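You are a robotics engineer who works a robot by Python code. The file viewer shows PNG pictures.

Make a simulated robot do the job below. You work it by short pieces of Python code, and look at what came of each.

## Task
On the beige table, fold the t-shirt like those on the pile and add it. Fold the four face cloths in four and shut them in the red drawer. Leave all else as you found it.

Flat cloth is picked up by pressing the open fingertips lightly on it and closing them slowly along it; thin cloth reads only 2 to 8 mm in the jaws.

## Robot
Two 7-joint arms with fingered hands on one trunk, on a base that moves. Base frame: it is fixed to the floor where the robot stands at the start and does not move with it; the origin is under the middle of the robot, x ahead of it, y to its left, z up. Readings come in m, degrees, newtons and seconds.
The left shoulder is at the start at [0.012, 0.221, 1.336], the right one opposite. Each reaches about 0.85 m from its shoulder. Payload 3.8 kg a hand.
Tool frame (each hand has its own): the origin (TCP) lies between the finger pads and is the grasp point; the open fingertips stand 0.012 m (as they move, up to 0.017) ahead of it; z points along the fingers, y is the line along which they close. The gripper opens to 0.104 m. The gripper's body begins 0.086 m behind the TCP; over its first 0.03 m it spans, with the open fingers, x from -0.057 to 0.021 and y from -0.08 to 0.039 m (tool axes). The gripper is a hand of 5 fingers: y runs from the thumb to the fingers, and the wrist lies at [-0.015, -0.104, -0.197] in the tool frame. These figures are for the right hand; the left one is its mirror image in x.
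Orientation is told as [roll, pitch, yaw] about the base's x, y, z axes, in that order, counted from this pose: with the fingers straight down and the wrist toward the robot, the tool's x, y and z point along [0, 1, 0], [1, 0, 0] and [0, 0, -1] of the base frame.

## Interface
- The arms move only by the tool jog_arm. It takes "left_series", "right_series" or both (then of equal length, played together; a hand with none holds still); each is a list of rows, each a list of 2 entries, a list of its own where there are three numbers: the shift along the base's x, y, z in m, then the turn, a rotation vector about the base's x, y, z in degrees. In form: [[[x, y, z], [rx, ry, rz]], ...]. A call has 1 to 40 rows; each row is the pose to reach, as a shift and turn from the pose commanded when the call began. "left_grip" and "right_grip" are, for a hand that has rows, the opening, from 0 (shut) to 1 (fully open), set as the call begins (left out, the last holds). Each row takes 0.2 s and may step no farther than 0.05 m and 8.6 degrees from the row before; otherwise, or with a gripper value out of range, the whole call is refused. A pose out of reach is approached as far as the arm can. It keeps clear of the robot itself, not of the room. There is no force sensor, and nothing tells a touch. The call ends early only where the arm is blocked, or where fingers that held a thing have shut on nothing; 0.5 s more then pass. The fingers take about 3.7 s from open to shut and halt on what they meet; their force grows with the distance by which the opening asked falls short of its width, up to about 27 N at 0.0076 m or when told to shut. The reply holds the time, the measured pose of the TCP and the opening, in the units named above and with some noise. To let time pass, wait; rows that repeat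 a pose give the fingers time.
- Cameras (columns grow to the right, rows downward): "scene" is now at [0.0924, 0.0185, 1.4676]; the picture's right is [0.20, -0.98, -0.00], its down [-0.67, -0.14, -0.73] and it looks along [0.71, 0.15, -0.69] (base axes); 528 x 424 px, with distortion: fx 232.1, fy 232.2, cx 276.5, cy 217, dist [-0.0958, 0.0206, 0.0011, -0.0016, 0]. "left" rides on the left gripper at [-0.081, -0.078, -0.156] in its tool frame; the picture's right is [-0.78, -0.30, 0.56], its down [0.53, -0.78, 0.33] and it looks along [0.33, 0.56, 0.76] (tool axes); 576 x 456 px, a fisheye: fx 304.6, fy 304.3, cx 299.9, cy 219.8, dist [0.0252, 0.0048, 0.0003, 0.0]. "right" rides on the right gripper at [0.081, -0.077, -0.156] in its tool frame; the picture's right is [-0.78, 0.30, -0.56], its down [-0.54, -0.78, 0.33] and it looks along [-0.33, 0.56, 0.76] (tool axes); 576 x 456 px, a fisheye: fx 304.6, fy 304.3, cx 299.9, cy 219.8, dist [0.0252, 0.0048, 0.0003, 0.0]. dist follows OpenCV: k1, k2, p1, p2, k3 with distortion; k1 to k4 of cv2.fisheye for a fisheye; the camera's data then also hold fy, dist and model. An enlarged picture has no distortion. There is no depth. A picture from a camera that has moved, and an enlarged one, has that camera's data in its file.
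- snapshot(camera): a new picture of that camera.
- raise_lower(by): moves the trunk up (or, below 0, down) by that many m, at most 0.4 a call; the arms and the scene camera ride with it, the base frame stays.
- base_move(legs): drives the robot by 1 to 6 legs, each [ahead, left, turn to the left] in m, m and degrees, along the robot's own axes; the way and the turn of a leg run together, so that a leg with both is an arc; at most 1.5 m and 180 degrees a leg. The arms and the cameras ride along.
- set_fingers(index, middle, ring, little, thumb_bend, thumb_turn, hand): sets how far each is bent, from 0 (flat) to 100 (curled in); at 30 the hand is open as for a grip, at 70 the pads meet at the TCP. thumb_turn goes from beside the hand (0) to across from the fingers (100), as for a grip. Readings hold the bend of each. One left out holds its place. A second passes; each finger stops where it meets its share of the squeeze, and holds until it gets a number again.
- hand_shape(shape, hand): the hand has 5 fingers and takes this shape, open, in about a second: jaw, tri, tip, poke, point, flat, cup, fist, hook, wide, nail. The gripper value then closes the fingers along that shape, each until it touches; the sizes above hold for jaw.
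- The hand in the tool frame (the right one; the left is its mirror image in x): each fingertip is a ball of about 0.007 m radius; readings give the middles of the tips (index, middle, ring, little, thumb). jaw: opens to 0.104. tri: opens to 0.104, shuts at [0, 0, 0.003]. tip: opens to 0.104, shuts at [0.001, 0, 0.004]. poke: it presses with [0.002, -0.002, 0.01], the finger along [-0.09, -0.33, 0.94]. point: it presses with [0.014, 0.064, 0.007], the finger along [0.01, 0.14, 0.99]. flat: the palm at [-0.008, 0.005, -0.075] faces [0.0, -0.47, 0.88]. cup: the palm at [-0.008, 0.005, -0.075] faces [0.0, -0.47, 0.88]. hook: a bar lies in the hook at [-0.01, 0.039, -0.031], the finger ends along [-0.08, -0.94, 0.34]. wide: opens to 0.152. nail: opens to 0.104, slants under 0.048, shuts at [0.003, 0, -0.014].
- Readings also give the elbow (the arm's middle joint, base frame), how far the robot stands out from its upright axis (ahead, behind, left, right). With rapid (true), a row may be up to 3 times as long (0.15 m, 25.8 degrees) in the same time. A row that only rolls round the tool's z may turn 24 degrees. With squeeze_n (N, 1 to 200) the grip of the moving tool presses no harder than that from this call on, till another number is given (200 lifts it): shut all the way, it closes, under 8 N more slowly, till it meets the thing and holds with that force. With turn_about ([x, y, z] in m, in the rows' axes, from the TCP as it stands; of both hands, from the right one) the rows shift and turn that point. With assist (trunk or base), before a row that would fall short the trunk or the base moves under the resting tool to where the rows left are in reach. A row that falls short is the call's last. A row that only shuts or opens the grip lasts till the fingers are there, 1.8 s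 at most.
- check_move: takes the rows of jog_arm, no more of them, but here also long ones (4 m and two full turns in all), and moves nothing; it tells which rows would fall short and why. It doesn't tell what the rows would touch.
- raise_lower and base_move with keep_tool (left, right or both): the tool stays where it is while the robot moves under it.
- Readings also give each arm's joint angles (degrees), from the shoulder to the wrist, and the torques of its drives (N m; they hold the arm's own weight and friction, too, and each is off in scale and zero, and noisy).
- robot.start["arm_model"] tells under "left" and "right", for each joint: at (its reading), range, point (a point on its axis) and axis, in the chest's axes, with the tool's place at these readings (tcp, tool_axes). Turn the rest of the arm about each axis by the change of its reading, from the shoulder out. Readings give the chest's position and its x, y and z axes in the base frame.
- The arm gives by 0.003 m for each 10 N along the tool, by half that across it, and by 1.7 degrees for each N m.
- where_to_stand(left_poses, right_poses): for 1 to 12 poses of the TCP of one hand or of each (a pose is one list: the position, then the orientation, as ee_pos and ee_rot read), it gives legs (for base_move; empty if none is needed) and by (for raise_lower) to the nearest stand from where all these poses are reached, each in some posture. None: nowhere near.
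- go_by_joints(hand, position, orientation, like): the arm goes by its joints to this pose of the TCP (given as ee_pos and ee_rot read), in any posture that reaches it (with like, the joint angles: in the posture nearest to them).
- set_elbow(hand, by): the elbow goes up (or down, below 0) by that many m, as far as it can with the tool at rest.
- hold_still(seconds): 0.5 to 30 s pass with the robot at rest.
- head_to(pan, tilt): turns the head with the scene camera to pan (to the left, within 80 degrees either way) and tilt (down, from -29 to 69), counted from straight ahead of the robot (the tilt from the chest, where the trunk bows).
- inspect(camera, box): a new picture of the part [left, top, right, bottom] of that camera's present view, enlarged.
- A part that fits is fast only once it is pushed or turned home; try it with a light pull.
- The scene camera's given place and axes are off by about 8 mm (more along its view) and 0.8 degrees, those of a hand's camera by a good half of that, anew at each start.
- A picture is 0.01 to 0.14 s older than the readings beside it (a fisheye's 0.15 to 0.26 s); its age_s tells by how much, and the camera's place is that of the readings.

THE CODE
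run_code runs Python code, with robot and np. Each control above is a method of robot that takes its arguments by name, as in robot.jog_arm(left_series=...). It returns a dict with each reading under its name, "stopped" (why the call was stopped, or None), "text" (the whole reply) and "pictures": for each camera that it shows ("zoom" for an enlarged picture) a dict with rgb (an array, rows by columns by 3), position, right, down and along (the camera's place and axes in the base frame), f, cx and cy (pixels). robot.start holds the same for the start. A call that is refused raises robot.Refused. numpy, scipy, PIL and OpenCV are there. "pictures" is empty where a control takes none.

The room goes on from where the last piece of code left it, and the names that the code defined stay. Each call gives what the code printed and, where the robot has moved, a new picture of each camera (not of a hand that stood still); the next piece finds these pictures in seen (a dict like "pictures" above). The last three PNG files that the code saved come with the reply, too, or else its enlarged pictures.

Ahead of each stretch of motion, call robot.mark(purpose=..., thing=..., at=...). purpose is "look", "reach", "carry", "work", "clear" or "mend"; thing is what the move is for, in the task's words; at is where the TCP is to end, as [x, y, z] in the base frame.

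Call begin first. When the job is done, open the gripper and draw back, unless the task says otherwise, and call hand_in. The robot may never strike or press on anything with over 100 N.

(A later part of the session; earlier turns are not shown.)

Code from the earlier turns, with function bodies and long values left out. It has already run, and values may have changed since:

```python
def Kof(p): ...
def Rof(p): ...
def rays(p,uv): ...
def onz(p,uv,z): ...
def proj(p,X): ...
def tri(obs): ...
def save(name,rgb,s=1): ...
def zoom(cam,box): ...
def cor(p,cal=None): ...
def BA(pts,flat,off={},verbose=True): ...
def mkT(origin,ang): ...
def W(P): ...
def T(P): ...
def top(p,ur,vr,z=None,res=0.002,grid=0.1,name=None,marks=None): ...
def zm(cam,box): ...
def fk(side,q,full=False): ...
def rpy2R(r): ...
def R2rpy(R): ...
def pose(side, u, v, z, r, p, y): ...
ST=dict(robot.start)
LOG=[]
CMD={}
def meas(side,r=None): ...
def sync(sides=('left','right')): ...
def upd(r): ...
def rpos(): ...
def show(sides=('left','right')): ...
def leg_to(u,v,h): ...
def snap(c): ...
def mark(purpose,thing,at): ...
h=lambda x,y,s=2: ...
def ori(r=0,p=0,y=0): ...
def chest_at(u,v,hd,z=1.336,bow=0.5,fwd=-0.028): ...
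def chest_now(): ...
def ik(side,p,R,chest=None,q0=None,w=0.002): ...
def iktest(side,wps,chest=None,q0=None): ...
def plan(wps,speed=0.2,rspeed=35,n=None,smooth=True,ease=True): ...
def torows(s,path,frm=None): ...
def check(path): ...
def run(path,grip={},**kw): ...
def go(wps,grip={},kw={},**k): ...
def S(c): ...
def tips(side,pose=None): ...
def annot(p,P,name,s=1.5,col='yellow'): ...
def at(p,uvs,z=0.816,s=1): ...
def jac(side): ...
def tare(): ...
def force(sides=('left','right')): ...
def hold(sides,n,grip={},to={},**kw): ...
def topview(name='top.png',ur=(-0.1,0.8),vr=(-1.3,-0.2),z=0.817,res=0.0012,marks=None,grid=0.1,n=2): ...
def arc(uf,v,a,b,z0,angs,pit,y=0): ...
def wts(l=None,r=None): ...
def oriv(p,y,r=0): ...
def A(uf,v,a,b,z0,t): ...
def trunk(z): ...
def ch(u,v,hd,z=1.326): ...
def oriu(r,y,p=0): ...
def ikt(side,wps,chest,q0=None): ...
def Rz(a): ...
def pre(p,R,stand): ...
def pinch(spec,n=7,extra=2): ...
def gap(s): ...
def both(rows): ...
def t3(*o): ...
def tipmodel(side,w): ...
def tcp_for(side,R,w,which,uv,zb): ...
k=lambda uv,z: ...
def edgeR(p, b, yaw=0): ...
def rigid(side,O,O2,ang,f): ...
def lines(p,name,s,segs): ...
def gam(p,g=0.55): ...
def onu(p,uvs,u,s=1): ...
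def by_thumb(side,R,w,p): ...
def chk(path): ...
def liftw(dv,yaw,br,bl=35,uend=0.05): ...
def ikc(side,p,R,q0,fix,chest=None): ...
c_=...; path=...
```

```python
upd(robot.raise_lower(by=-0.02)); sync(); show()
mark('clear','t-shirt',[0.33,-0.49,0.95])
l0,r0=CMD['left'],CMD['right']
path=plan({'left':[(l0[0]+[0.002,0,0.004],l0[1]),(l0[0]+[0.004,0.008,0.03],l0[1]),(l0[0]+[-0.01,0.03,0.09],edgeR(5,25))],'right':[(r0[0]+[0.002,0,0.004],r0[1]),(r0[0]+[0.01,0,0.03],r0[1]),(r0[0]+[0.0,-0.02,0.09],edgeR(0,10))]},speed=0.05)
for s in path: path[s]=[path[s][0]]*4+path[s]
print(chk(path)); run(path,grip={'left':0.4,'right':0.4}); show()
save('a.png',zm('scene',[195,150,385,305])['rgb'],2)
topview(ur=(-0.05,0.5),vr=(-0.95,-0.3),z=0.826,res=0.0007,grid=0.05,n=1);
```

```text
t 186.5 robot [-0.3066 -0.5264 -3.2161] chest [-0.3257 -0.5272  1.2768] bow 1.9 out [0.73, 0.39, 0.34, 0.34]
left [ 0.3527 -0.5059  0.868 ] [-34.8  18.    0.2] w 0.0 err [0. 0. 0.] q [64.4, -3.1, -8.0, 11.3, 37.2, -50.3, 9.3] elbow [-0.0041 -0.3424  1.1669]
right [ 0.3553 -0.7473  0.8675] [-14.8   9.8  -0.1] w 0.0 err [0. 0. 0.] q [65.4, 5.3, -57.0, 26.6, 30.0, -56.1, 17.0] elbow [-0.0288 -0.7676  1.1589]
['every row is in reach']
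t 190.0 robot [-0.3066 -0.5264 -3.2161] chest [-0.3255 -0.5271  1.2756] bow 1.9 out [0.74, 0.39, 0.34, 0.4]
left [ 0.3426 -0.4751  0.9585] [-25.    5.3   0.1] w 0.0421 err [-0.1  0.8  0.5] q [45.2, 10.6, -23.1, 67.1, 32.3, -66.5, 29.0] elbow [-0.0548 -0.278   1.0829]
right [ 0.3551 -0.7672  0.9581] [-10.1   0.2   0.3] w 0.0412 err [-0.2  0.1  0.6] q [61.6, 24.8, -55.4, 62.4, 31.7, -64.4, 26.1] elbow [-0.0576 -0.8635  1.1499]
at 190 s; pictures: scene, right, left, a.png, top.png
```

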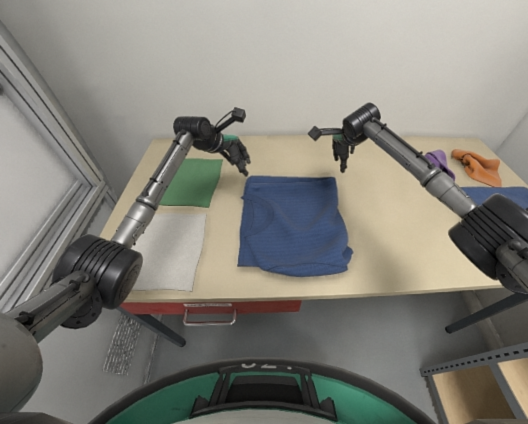

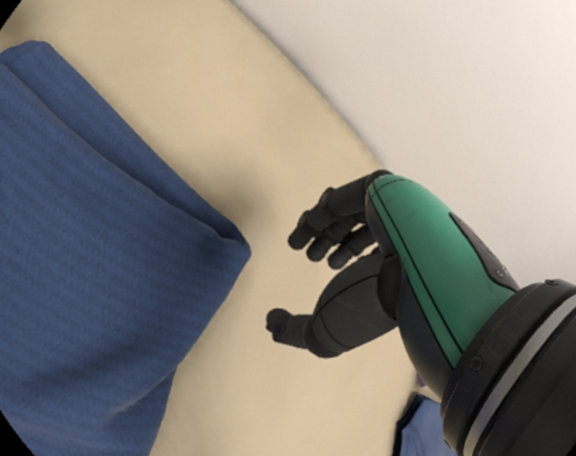

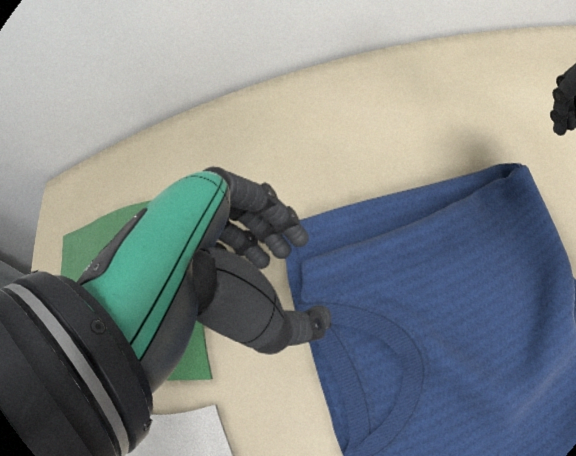

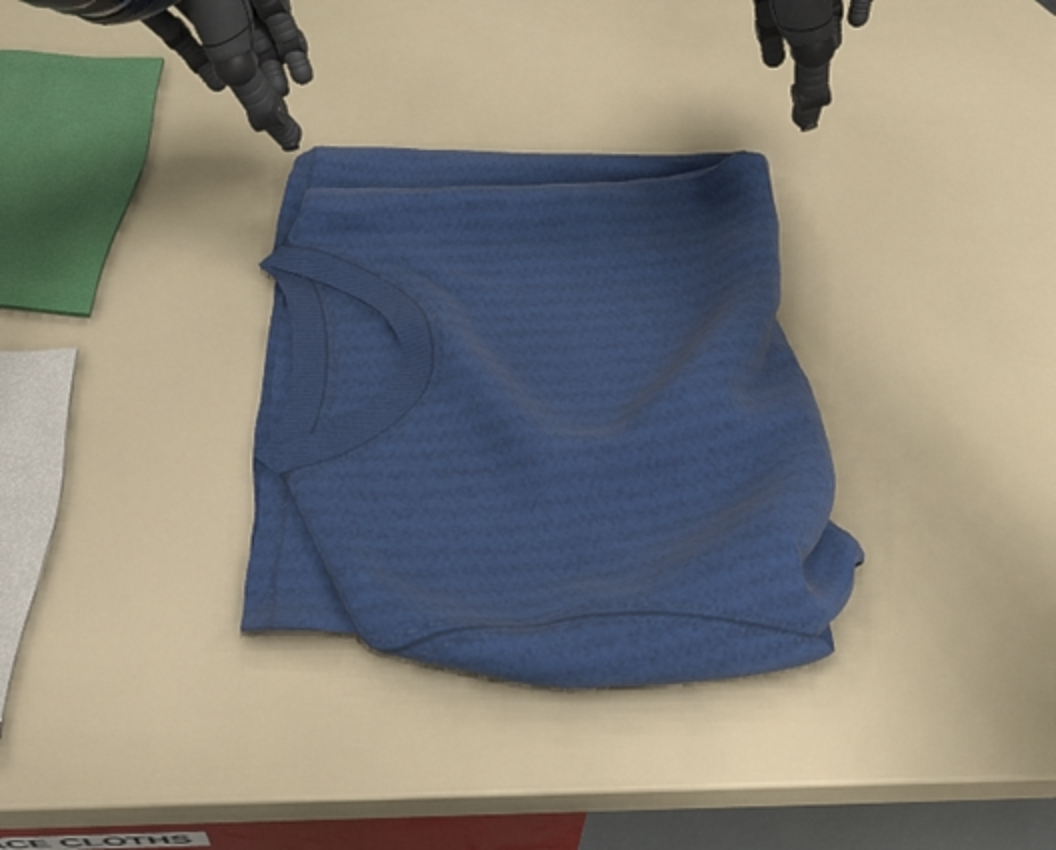

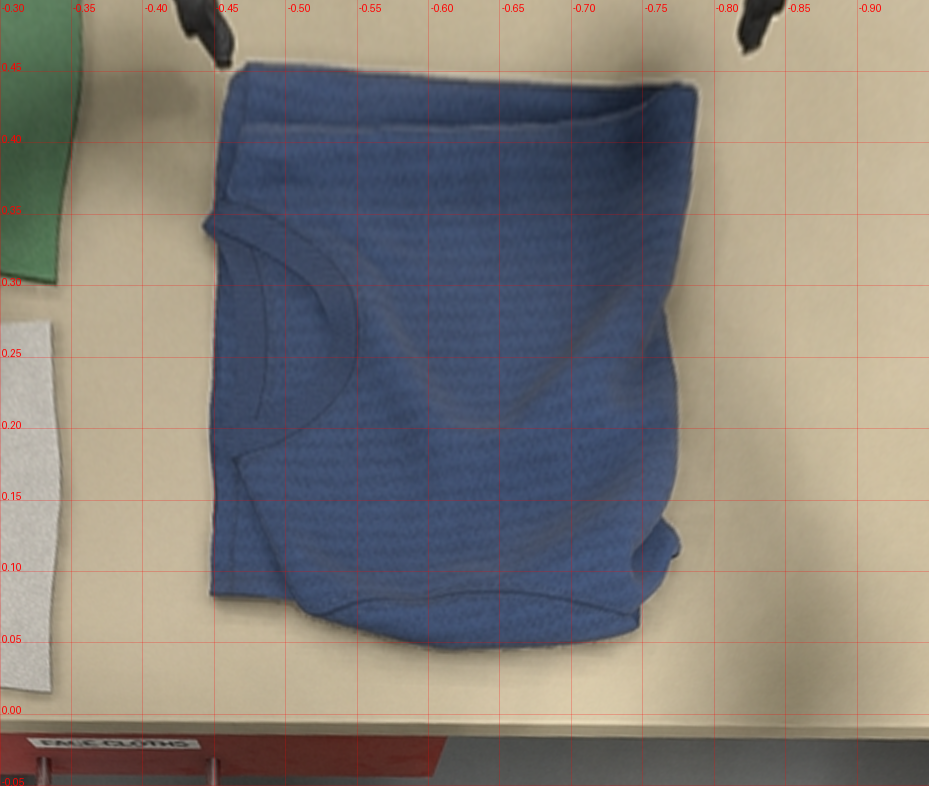

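```python
for st,z in (((-0.21,-0.56,-28),1.275),((-0.21,-0.60,-32),1.275)):
    print(st)
    c=ch(*st,z)
    ql=ikt('left',[([0.385,-0.50,0.835],oriu(0,-80)),([0.385,-0.66,1.01],oriu(5,-70))],c,[20,30,-20,80,50,-50,-10])
    qr=ikt('right',[([0.11,-0.53,0.835],oriu(0,65)),([0.11,-0.68,1.01],oriu(5,55))],c,[30,10,-60,90,50,-60,-20])
    c=ch(st[0],st[1]-0.28,st[2],z)
    ikt('left',[([0.385,-0.94,1.0],oriu(5,-70)),([0.385,-1.05,0.86],oriu(15,-60))],c,ql)
    ikt('right',[([0.11,-0.93,1.0],oriu(5,55)),([0.11,-1.02,0.86],oriu(25,50))],c,qr)
```

```text
(-0.21, -0.56, -28)
  l [ 0.385 -0.5    0.835] err 0mm 0deg [ 20  40 -13  75  73 -66 -59] elb [ 0.08 -0.26  1.07] wr [ 0.38 -0.39  1.03]
  l [ 0.385 -0.66   1.01 ] err 0mm 0deg [ 45  28 -24  85  51 -84 -20] elb [ 0.15 -0.36  1.1 ] wr [ 0.36 -0.57  1.22]
  r [ 0.11  -0.53   0.835] err 0mm 0deg [ 30   8 -70  94  44 -63 -25] elb [-0.17 -0.84  1.02] wr [ 0.08 -0.63  1.03]
  r [ 0.11 -0.68  1.01] err 0mm 0deg [ 37  26 -47 119  64 -80 -17] elb [-0.2  -0.94  1.06] wr [ 0.06 -0.79  1.2 ]
  l [ 0.385 -0.94   1.   ] err 0mm 0deg [ 44  28 -24  85  50 -83 -21] elb [ 0.14 -0.64  1.09] wr [ 0.36 -0.85  1.21]
  l [ 0.385 -1.05   0.86 ] err 0mm 0deg [ 53   5 -39  47  29 -64 -10] elb [ 0.13 -0.76  1.11] wr [ 0.35 -1.01  1.08]
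  r [ 0.11 -0.93  1.  ] err 0mm 0deg [ 37  23 -50 119  60 -79 -14] elb [-0.19 -1.21  1.05] wr [ 0.06 -1.04  1.19]
  r [ 0.11 -1.02  0.86] err 0mm 0deg [ 16  27 -33  95  83 -65 -53] elb [-0.27 -1.19  1.02] wr [ 0.05 -1.18  1.  ]
(-0.21, -0.6, -32)
  l [ 0.385 -0.5    0.835] err 0mm 0deg [  8  46  -2  79  78 -67 -62] elb [ 0.08 -0.27  1.07] wr [ 0.38 -0.39  1.03]
  l [ 0.385 -0.66   1.01 ] err 0mm 0deg [ 35  37 -15  94  54 -86 -21] elb [ 0.14 -0.36  1.09] wr [ 0.36 -0.57  1.22]
  r [ 0.11  -0.53   0.835] err 0mm 0deg [ 31  -1 -74  88  41 -62 -24] elb [-0.17 -0.85  1.02] wr [ 0.08 -0.63  1.03]
  r [ 0.11 -0.68  1.01] err 0mm 0deg [ 38  17 -52 116  59 -82 -15] elb [-0.19 -0.95  1.05] wr [ 0.06 -0.79  1.2 ]
  l [ 0.385 -0.94   1.   ] err 0mm 0deg [ 34  36 -15  94  54 -84 -21] elb [ 0.14 -0.64  1.09] wr [ 0.36 -0.85  1.21]
  l [ 0.385 -1.05   0.86 ] err 0mm 0deg [ 43  16 -32  65  28 -70  -9] elb [ 0.13 -0.76  1.07] wr [ 0.35 -1.01  1.08]
  r [ 0.11 -0.93  1.  ] err 0mm 0deg [ 37  13 -55 115  55 -80 -13] elb [-0.18 -1.21  1.05] wr [ 0.06 -1.04  1.19]
  r [ 0.11 -1.02  0.86] err 0mm 0deg [ 17  21 -38  94  78 -65 -50] elb [-0.27 -1.2   1.01] wr [ 0.05 -1.18  1.  ]
at 190 s; pictures: none, as the robot has not moved
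```

```python
mark('mend','t-shirt',[0.385,-0.50,0.835])
upd(robot.base_move(legs=[leg_to(-0.215,-0.56,-28)])); sync(); show()
RL,RR=oriu(0,-78),oriu(0,65)
path=plan({'left':[([0.38,-0.50,0.87],RL)],'right':[([0.11,-0.535,0.87],RR)]},speed=0.22,rspeed=40); c_=chk(path); print(c_)
if 'every row' in c_[0]:
    run(path,grip={'left':0.4,'right':0.4}); show()
    for s in ('left','right'):
        c=snap(s); t=tips(s); print(t); g=t.copy(); g[:,2]=0.826
        annot(gam(c,.75),np.r_[t,g],s+'.png',1.6)
```

```text
t 195.3 robot [ -0.2153  -0.5599 -27.6161] chest [-0.231  -0.5519  1.2758] bow 1.9 out [0.74, 0.38, 0.35, 0.4]
left [ 0.3982 -0.7843  0.9588] [-25.    5.1 -24.6] w 0.0421 err [0. 0. 0.] q [45.2, 10.5, -23.2, 67.1, 32.2, -66.3, 29.0] elbow [ 0.1208 -0.4388  1.083 ]
right [ 0.2881 -1.0538  0.9585] [-10.1   0.2 -24.3] w 0.0412 err [0. 0. 0.] q [61.6, 24.7, -55.4, 62.2, 31.7, -64.3, 26.0] elbow [-0.1259 -0.9696  1.1501]
['every row is in reach']
t 198.6 robot [ -0.2153  -0.5599 -27.6161] chest [-0.2309 -0.552   1.2759] bow 1.9 out [0.57, 0.38, 0.48, 0.32]
left [ 0.3797 -0.4997  0.8702] [  0.    0.  -77.9] w 0.0421 err [-0.3  0.3  0.2] q [19.0, 42.9, -12.2, 81.2, 72.9, -68.0, -52.5] elbow [ 0.0791 -0.2461  1.075 ]
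right [ 0.1096 -0.5353  0.8702] [ 0.   0.1 64.8] w 0.0412 err [-0.4 -0.3  0.2] q [44.7, 11.7, -80.4, 98.7, 52.3, -58.2, -13.5] elbow [-0.1334 -0.8881  1.0641]
[[ 0.379  -0.5285  0.8665]
 [ 0.3958 -0.5244  0.867 ]
 [ 0.413  -0.5218  0.8702]
 [ 0.4276 -0.5206  0.8823]
 [ 0.3735 -0.4711  0.8675]]
[[ 0.1163 -0.5074  0.8662]
 [ 0.1319 -0.5146  0.8664]
 [ 0.1457 -0.5213  0.8706]
 [ 0.1613 -0.5262  0.8826]
 [ 0.097  -0.5621  0.8674]]
at 199 s; pictures: scene, right, left, left.png, right.png
```

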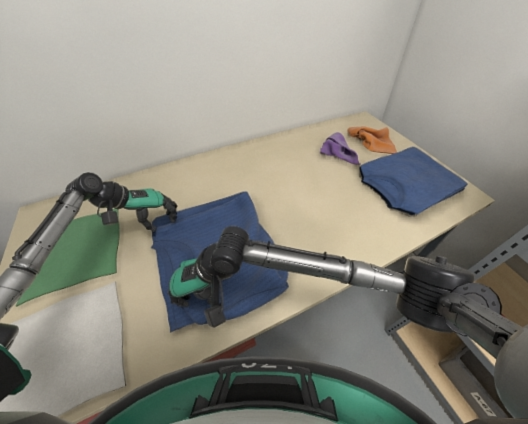

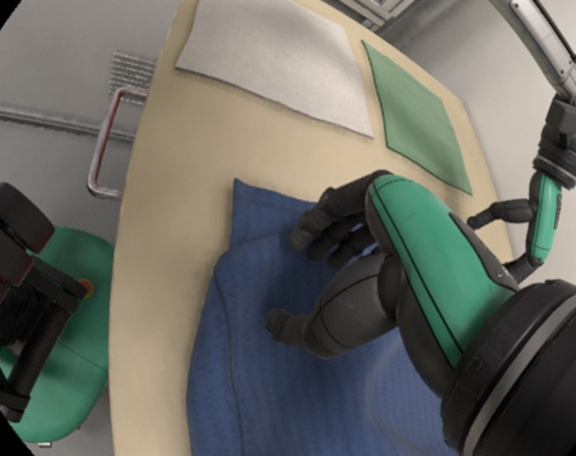

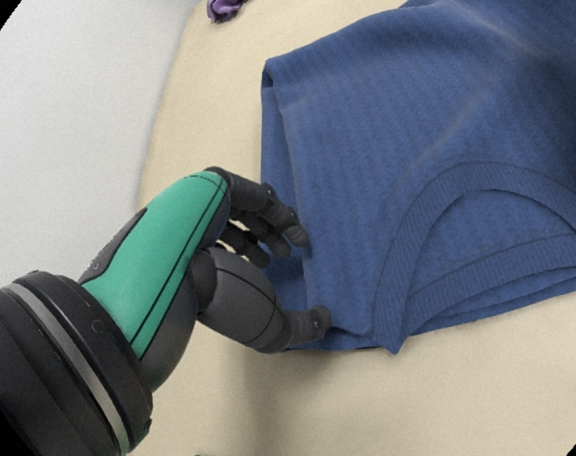

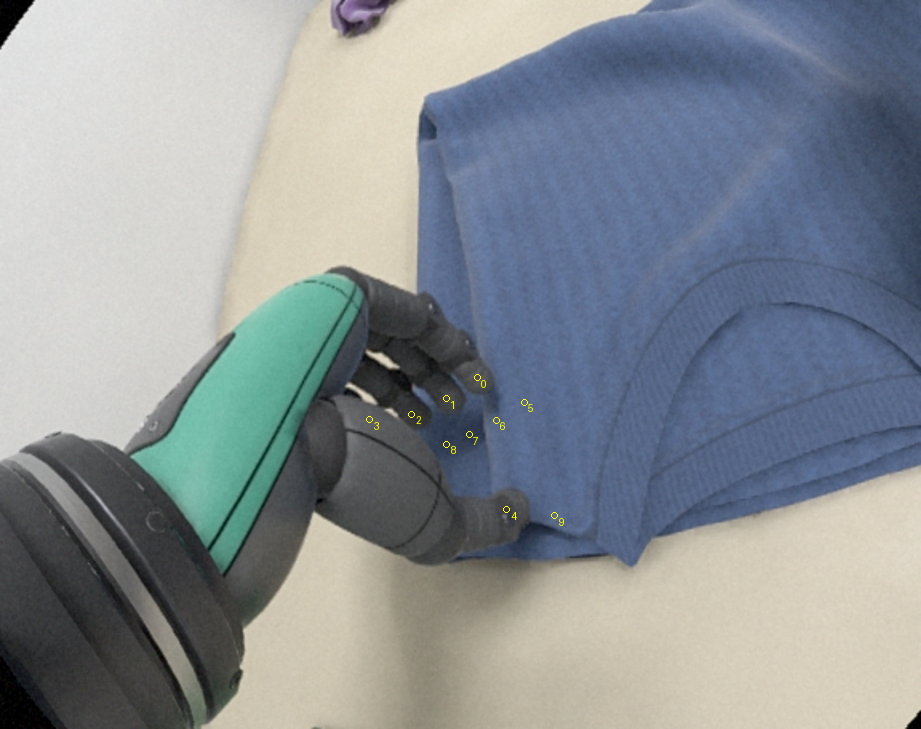

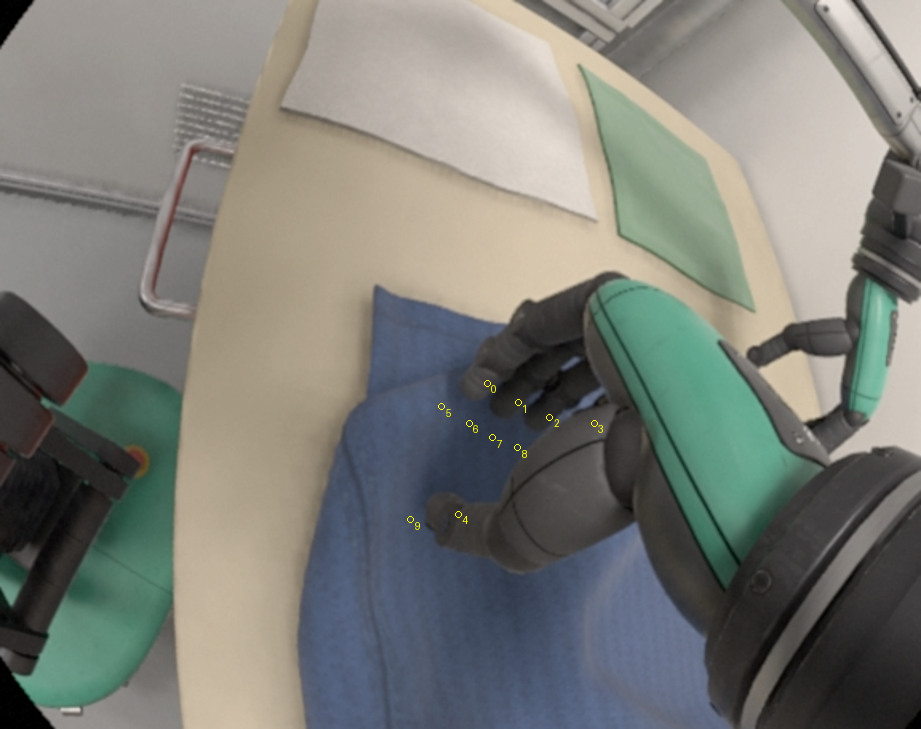

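```python
def press(sides,target=0.0035,maxit=2):
    """ease the commanded height until the arm gives by about `target`"""
    for it in range(maxit):
        e={s:meas(s)[0][2]-CMD[s][0][2] for s in sides}; print('give',{s:round(v*1000,1) for s,v in e.items()})
        todo={s:target-v for s,v in e.items() if v<target-0.0018}
        if not todo: return
        go({s:[(CMD[s][0]-[0,0,min(d+ (0.001 if e[s]<0.001 else 0),0.005)],CMD[s][1])] for s,d in todo.items()},n=1)
go({'left':[([0.377,-0.505,0.85],RL),([0.377,-0.505,0.833],RL)],'right':[([0.108,-0.53,0.85],RR),([0.108,-0.53,0.8295],RR)]},speed=0.05)
press(('left','right'))
pinch({'left':(0.008,CMD['left'][0][2]),'right':(-0.008,CMD['right'][0][2])},n=8); print(gap('left'),gap('right'))
go({s:[(CMD[s][0]+[0,-0.004,0.03],CMD[s][1]),(CMD[s][0]+[0,-0.025,0.075],CMD[s][1])] for s in ('left','right')},speed=0.1); show(); print(gap('left'),gap('right'))
save('a.png',zm('scene',[120,170,320,350])['rgb'],1.8)
```

```text
give {'left': np.float64(3.7), 'right': np.float64(3.1)}
[17.6 12.3  9.8] [13.3 12.9  8.8]
t 204.2 robot [ -0.2153  -0.5599 -27.6161] chest [-0.2309 -0.552   1.2761] bow 1.9 out [0.58, 0.38, 0.48, 0.33]
left [ 0.3784 -0.5381  0.9081] [  0.1   0.1 -77.8] w 0.0037 err [-0.2 -0.2  0.1] q [24.0, 41.5, -14.8, 85.1, 69.5, -71.2, -44.8] elbow [ 0.0933 -0.2597  1.078 ]
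right [ 0.1043 -0.5623  0.9045] [-0.1  0.  64.8] w 0.0 err [-0.3 -0.  -0. ] q [46.6, 16.6, -77.3, 105.7, 55.4, -62.0, -13.0] elbow [-0.1401 -0.912   1.0751]
[17.3 12.1  9.4] [11.2  7.8  6.3]
at 204 s; pictures: scene, right, left, a.png
```

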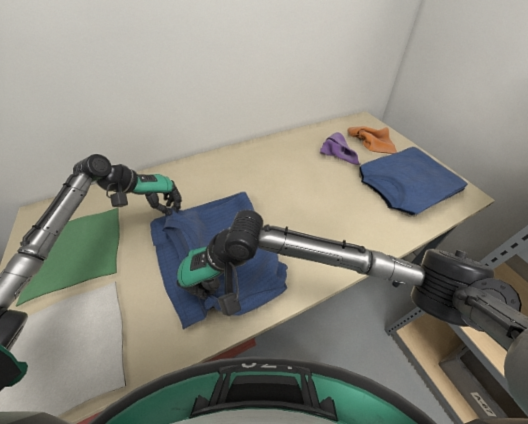

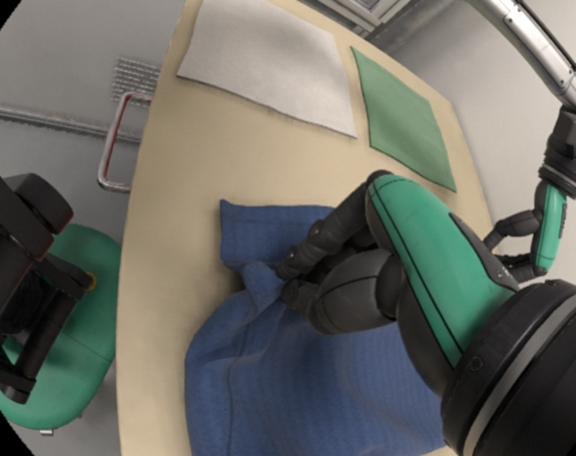

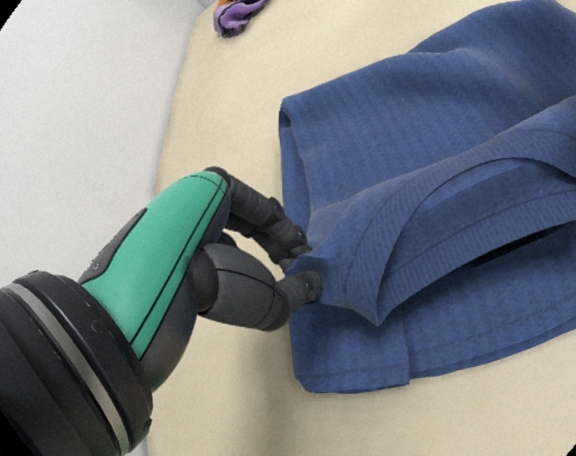

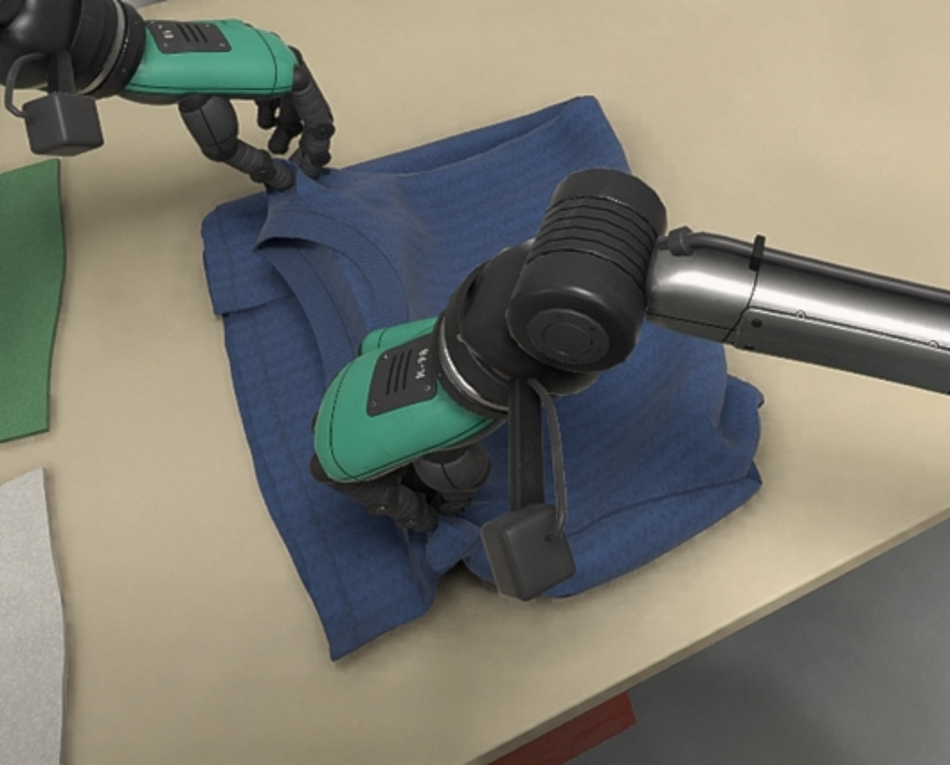

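```python
path=plan({'left':[([0.382,-0.60,0.98],oriu(3,-75)),([0.385,-0.67,1.025],oriu(5,-70))],'right':[([0.112,-0.62,0.98],oriu(3,60)),([0.114,-0.69,1.025],oriu(5,55))]},speed=0.13); c_=chk(path); print(c_)
if 'every row' in c_[0]:
    run(path); show(); print(gap('left'),gap('right'))
    if ST['stands out'][3]>0.37: upd(robot.set_elbow(hand='right',by=-0.04)); show(('right',))
    save('a.png',zm('scene',[120,140,340,350])['rgb'],1.8)
```

```text
['every row is in reach']
t 206.5 robot [ -0.2153  -0.5599 -27.6161] chest [-0.231  -0.5523  1.2761] bow 1.9 out [0.64, 0.38, 0.42, 0.44]
left [ 0.3855 -0.6693  1.0254] [  1.9   4.7 -69.8] w 0.0037 err [0.5 0.7 0.4] q [48.7, 28.5, -28.0, 83.2, 52.7, -83.4, -18.6] elbow [ 0.1525 -0.3601  1.1138]
right [ 0.1138 -0.6895  1.0242] [ 2.8 -4.2 55. ] w 0.0 err [-0.2  0.5 -0.8] q [51.4, 35.1, -58.8, 118.1, 74.5, -68.8, -12.7] elbow [-0.187  -0.9909  1.1219]
[17.3 12.1  9.4] [11.2  7.8  6.3]
t 207.4 robot [ -0.2153  -0.5599 -27.6161] chest [-0.231  -0.5521  1.2763] bow 1.9 out [0.64, 0.38, 0.42, 0.41]
right [ 0.1142 -0.6906  1.0252] [ 2.8 -4.2 55. ] w 0.0 err [ 0.2 -0.6  0.2] q [42.1, 29.3, -48.8, 118.0, 69.1, -77.3, -15.7] elbow [-0.1903 -0.9619  1.085 ]
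at 207 s; pictures: scene, right, left, a.png
```

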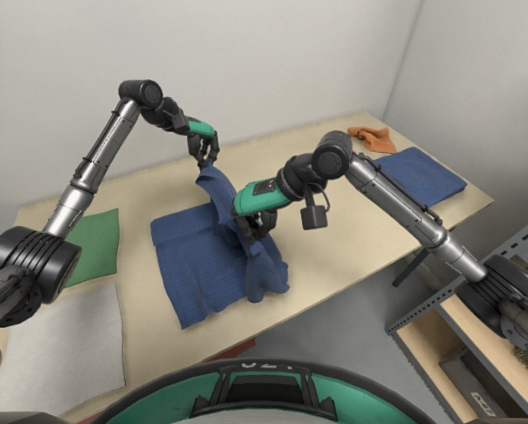

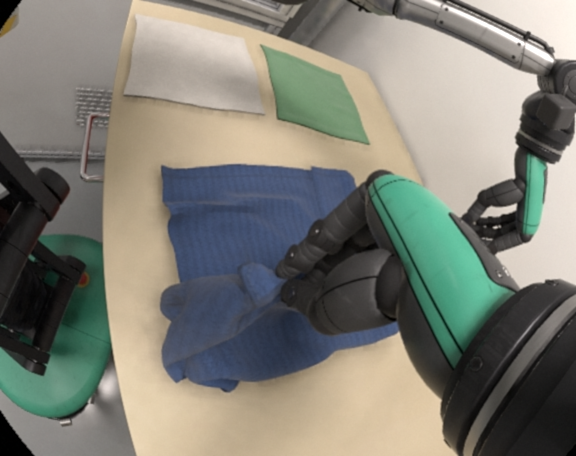

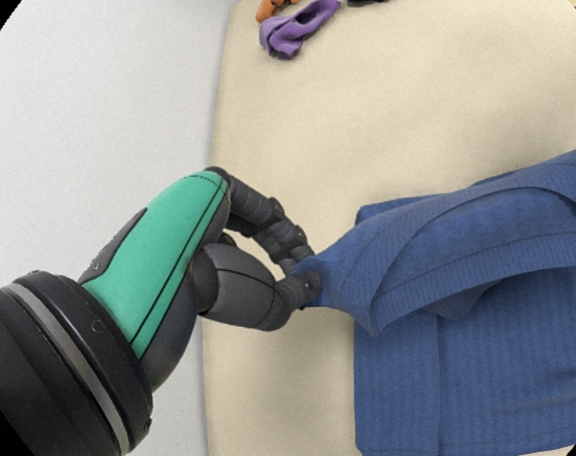

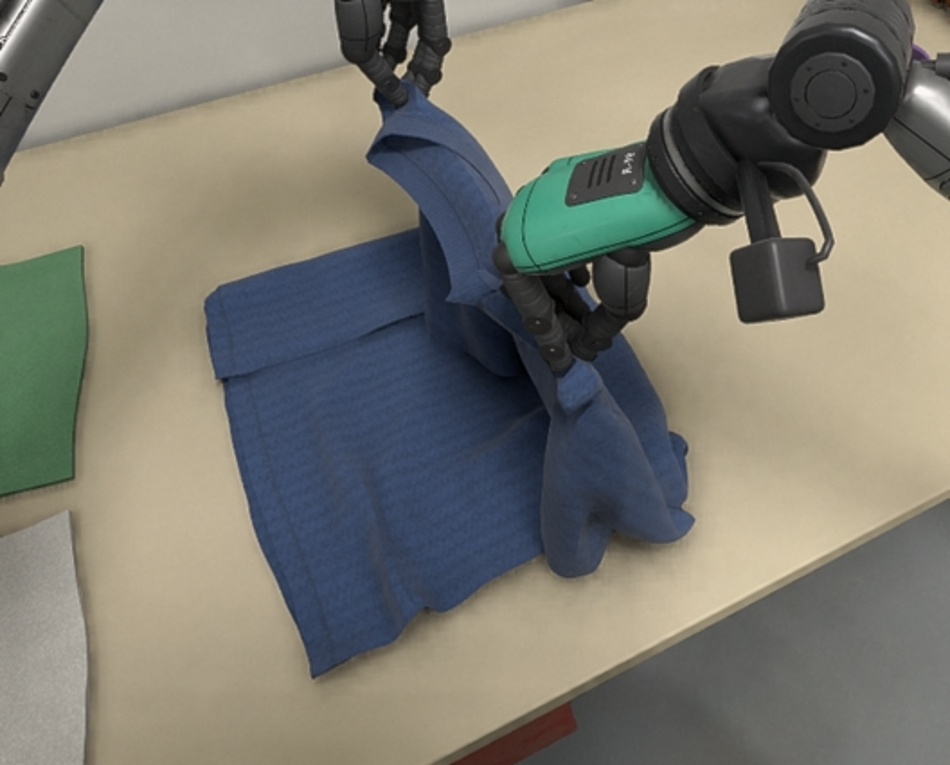

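```python
upd(robot.set_elbow(hand='right',by=-0.045))
p=rpos(); upd(robot.base_move(legs=[leg_to(p[0],p[1]-0.215,p[2])])); sync(); show()
path=plan({'left':[([0.385,-0.97,0.96],oriu(8,-66)),([0.385,-1.04,0.885],oriu(14,-62)),([0.385,-1.075,0.855],oriu(18,-60))],'right':[([0.113,-0.98,0.96],oriu(10,50)),([0.112,-1.04,0.885],oriu(18,45)),([0.111,-1.06,0.855],oriu(22,42))]},speed=0.12); c_=chk(path); print(c_)
if 'every row' in c_[0]:
    n=len(path['left'])//2
    run({s:path[s][:n] for s in path}); show(('right',))
    if T(ST['right_elbow'])[1]>-1.19: run({s:path[s][n:] for s in path}); show()
    topview(ur=(-0.05,0.55),vr=(-1.25,-0.35),z=0.822,res=0.0008,grid=0.05);
```

```text
STOPPED: stopped in leg 1: the robot was blocked; the commanded pose is now the measured one
t 211.1 robot [ -0.2134  -0.6249 -27.9161] chest [-0.2313 -0.6162  1.2762] bow 1.9 out [0.64, 0.38, 0.42, 0.36]
left [ 0.3843 -0.7333  1.0248] [  1.9   4.6 -69.8] w 0.0039 err [0. 0. 0.] q [48.6, 28.5, -28.0, 83.4, 52.7, -83.3, -18.5] elbow [ 0.1507 -0.4232  1.1131]
right [ 0.1137 -0.754   1.0246] [ 2.9 -4.1 55.1] w 0.0 err [0. 0. 0.] q [30.9, 18.0, -36.8, 117.9, 59.7, -89.8, -21.7] elbow [-0.1926 -0.9688  1.039 ]
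['left hand would fall short: row 10, 11, 12, 13, 14, 15, 16, 17, 18 (row 10: the arm is stretched; short by 0.016 m and 0.0 degrees; no clear posture r']
at 211 s; pictures: scene, right, left
```

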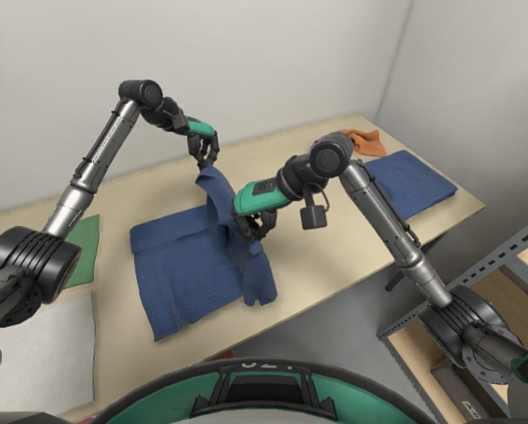

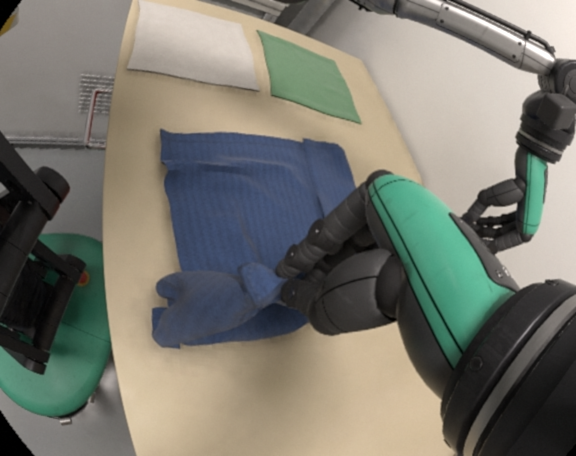

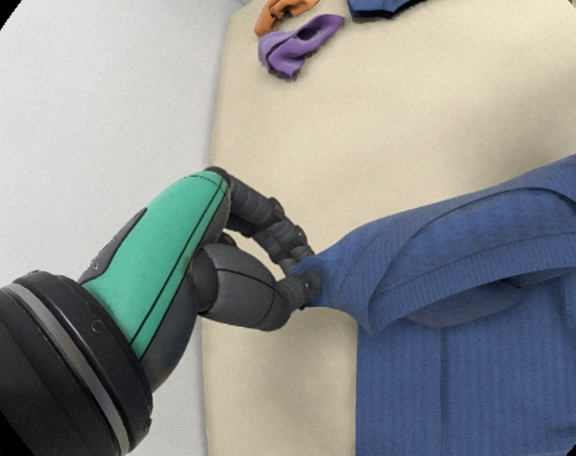

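```python
for l in LOG[-4:]: print(l['t'],l['stopped'],l['robot x, y, heading'],l['right_joint torques'],l['left_joint torques'],l['right_elbow'])
Ra=zm('right',[0,60,230,440]); save('a.png',gam(Ra,.6)['rgb'],1.7)
Ca=zm('scene',[330,230,528,424]); save('b.png',gam(Ca,.7)['rgb'],1.5)
```

```text
206.5 None [0.6608, -0.0268, -7.6] [11.38, -0.03, 7.34, 3.66, 0.52, 0.52, -0.01] [16.82, 3.42, 5.4, 5.54, -0.17, 0.77, -0.1] [0.8349, -0.422, 1.1219]
207.4 None [0.6608, -0.0268, -7.6] [11.66, -0.89, 6.19, 4.58, 0.4, 0.55, 0.03] [16.91, 3.45, 5.45, 5.54, -0.11, 0.74, -0.11] [0.8219, -0.3959, 1.085]
208.9 None [0.6608, -0.0268, -7.6] [10.63, -1.79, 4.69, 5.31, 0.51, 0.48, -0.01] [16.94, 3.5, 5.49, 5.42, -0.09, 0.74, -0.12] [0.8, -0.343, 1.0391]
211.1 stopped in leg 1: the robot was blocked; the commanded pose is now the measured one [0.6848, -0.0872, -7.9] [10.61, -1.38, 4.75, 5.29, 0.65, 0.57, 0.01] [17.41, 3.35, 5.47, 5.35, -0.11, 0.72, -0.12] [0.8221, -0.4032, 1.039]
at 211 s; pictures: a.png, b.png
```

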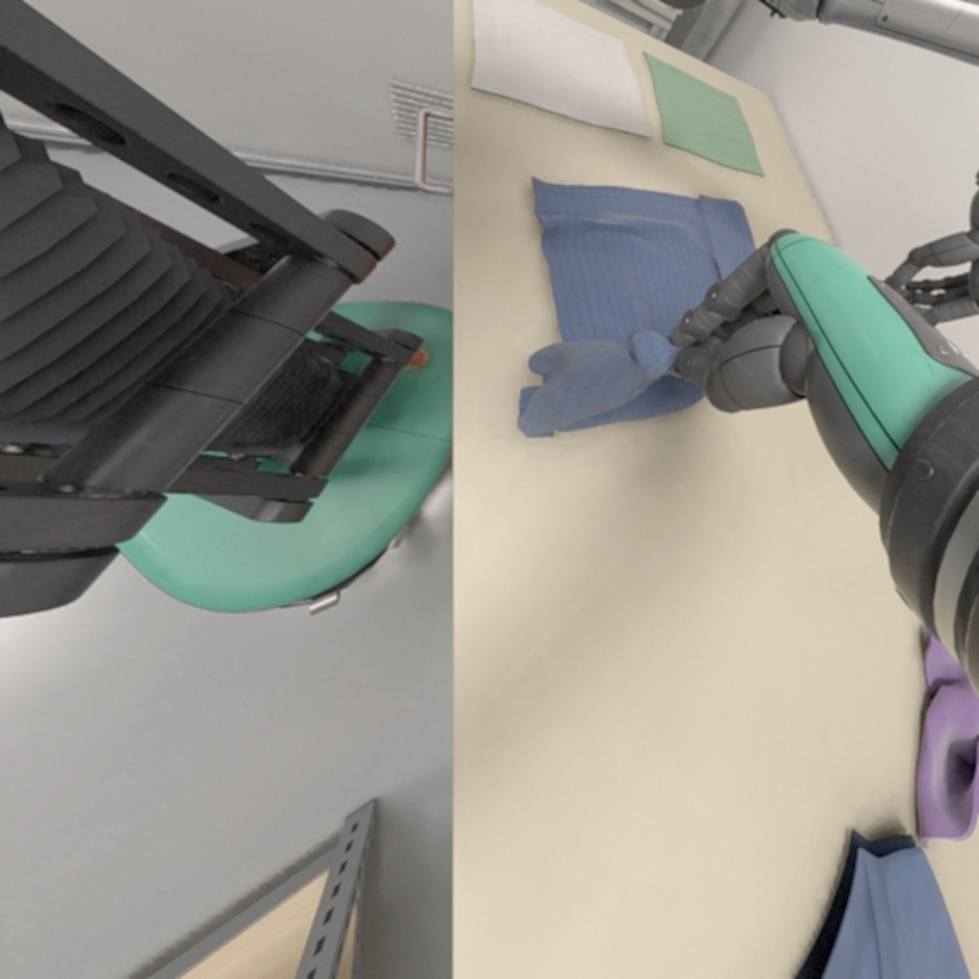

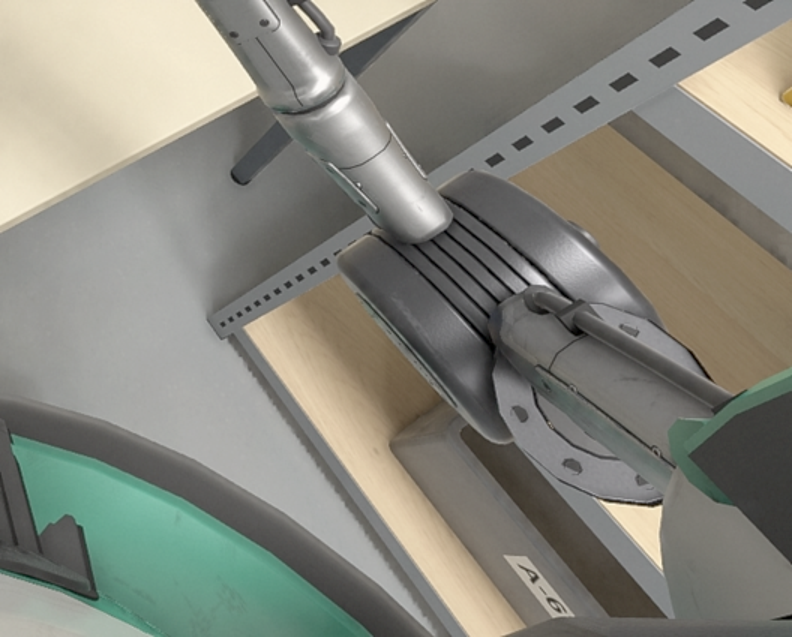

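```python
print(T(cor(Ra)['position']))
for z in (0.6,0.68,0.72,0.76,0.8): print(z,at(Ra,[(396,245),(355,283),(60,480),(165,495)],z,1.7)[:,:2].ravel(), 'handle',at(Ra,[(420,188),(420,112)],z,1.7)[:,:2].ravel())
print(robot.check_move(right_series=torows('right',[(CMD['right'][0]+[0,0,.001],CMD['right'][1])]))['text'][:100])
```

```text
[ 0.0004 -0.7831  1.1803]
0.6 [-0.0768 -0.4494 -0.1165 -0.5124 -0.2869 -0.7012 -0.2295 -0.7333] handle [-0.0509 -0.3375 -0.054  -0.1644]
0.68 [-0.0661 -0.4954 -0.1004 -0.5498 -0.2473 -0.7125 -0.1978 -0.7402] handle [-0.0438 -0.3989 -0.0465 -0.2497]
0.72 [-0.0608 -0.5184 -0.0923 -0.5684 -0.2275 -0.7181 -0.182  -0.7436] handle [-0.0403 -0.4296 -0.0427 -0.2923]
0.76 [-0.0555 -0.5414 -0.0843 -0.5871 -0.2077 -0.7238 -0.1661 -0.747 ] handle [-0.0367 -0.4604 -0.039  -0.335 ]
0.8 [-0.0502 -0.5644 -0.0762 -0.6057 -0.1879 -0.7294 -0.1503 -0.7505] handle [-0.0332 -0.4911 -0.0352 -0.3776]
every row is in reach
right fingertips at the last pose, as now bent (base frame): [[1.031, -0.09, 1
at 211 s; pictures: scene
```

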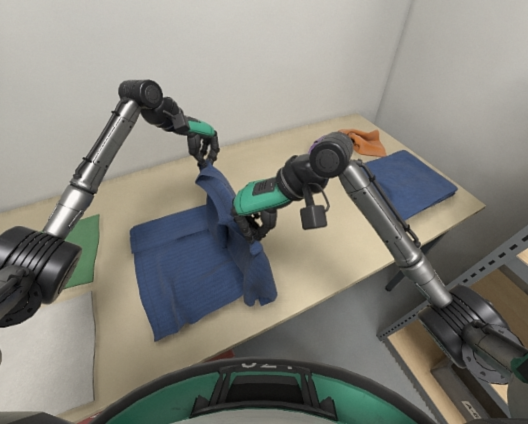

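```python
go({'left':[([0.40,-0.735,0.985],oriu(0,-58))],'right':[([0.14,-0.755,0.985],oriu(5,52))]},speed=0.1)
p=rpos(); l1=leg_to(-0.252,-0.86,-30); print(l1)
upd(robot.base_move(legs=[l1])); sync(); show(); print(gap('left'),gap('right'))
path=plan({'left':[([0.372,-1.04,0.90],oriu(0,-55)),([0.375,-1.068,0.856],oriu(2,-52))],'right':[([0.103,-1.04,0.90],oriu(12,45)),([0.102,-1.058,0.856],oriu(18,42))]},speed=0.1); c_=chk(path); print(c_)
```

```text
[0.08019362155625374, -0.2244639215877112, -2.083866392006847]
t 214.3 robot [ -0.2559  -0.8623 -29.8161] chest [-0.2708 -0.8476  1.2759] bow 1.8 out [0.65, 0.37, 0.43, 0.35]
left [ 0.3559 -0.9903  0.9851] [ -0.1  -0.2 -60.1] w 0.0037 err [0. 0. 0.] q [42.0, 28.3, -26.1, 83.8, 46.5, -73.5, -9.4] elbow [ 0.1008 -0.6627  1.091 ]
right [ 0.095  -1.0005  0.9848] [ 2.9 -3.8 50.1] w 0.0 err [0. 0. 0.] q [29.6, 16.9, -39.1, 111.1, 55.8, -83.9, -24.4] elbow [-0.2466 -1.1957  1.0341]
[17.3 12.1  9.4] [11.3  7.8  6.3]
['every row is in reach']
at 214 s; pictures: scene, right, left
```

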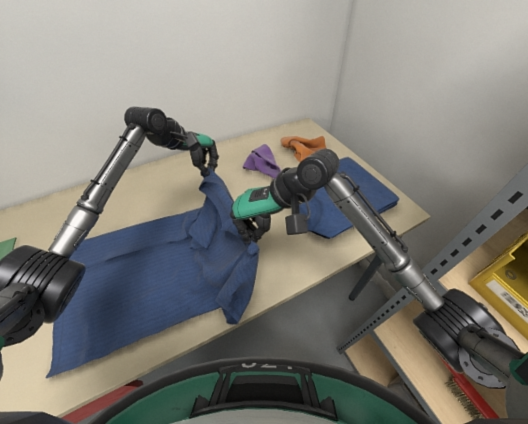

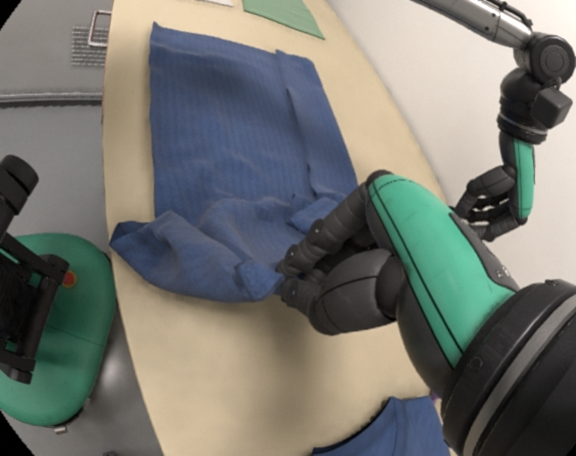

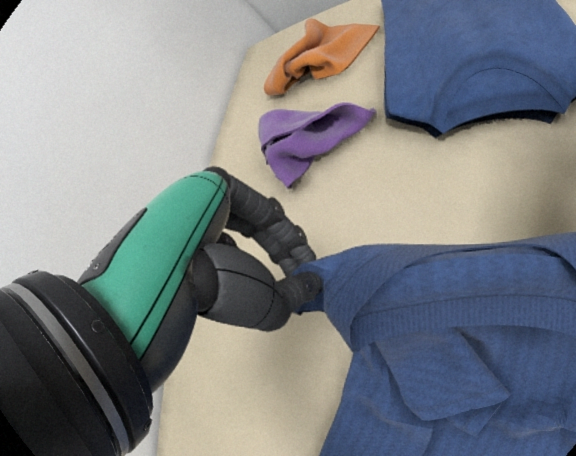

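```python
run(path); show()
save('a.png',zm('scene',[140,170,340,350])['rgb'],1.8)
topview(ur=(-0.05,0.55),vr=(-1.25,-0.35),z=0.822,res=0.0008,grid=0.05);
```

```text
t 217.1 robot [ -0.2558  -0.8624 -29.8161] chest [-0.2709 -0.8507  1.276 ] bow 1.9 out [0.7, 0.37, 0.36, 0.38]
left [ 0.3746 -1.0702  0.8553] [  1.3   1.6 -52.1] w 0.0037 err [-0.4 -2.2 -0.7] q [47.8, 10.9, -33.5, 50.6, 32.7, -53.0, -6.2] elbow [ 0.0882 -0.7559  1.0911]
right [ 0.1022 -1.0607  0.8555] [ 13.8 -12.   40.5] w 0.0 err [ 0.2 -2.7 -0.5] q [18.9, 19.4, -31.4, 90.6, 68.4, -67.3, -44.3] elbow [-0.2943 -1.1868  1.0141]
at 217 s; pictures: scene, right, left, a.png, top.png
```

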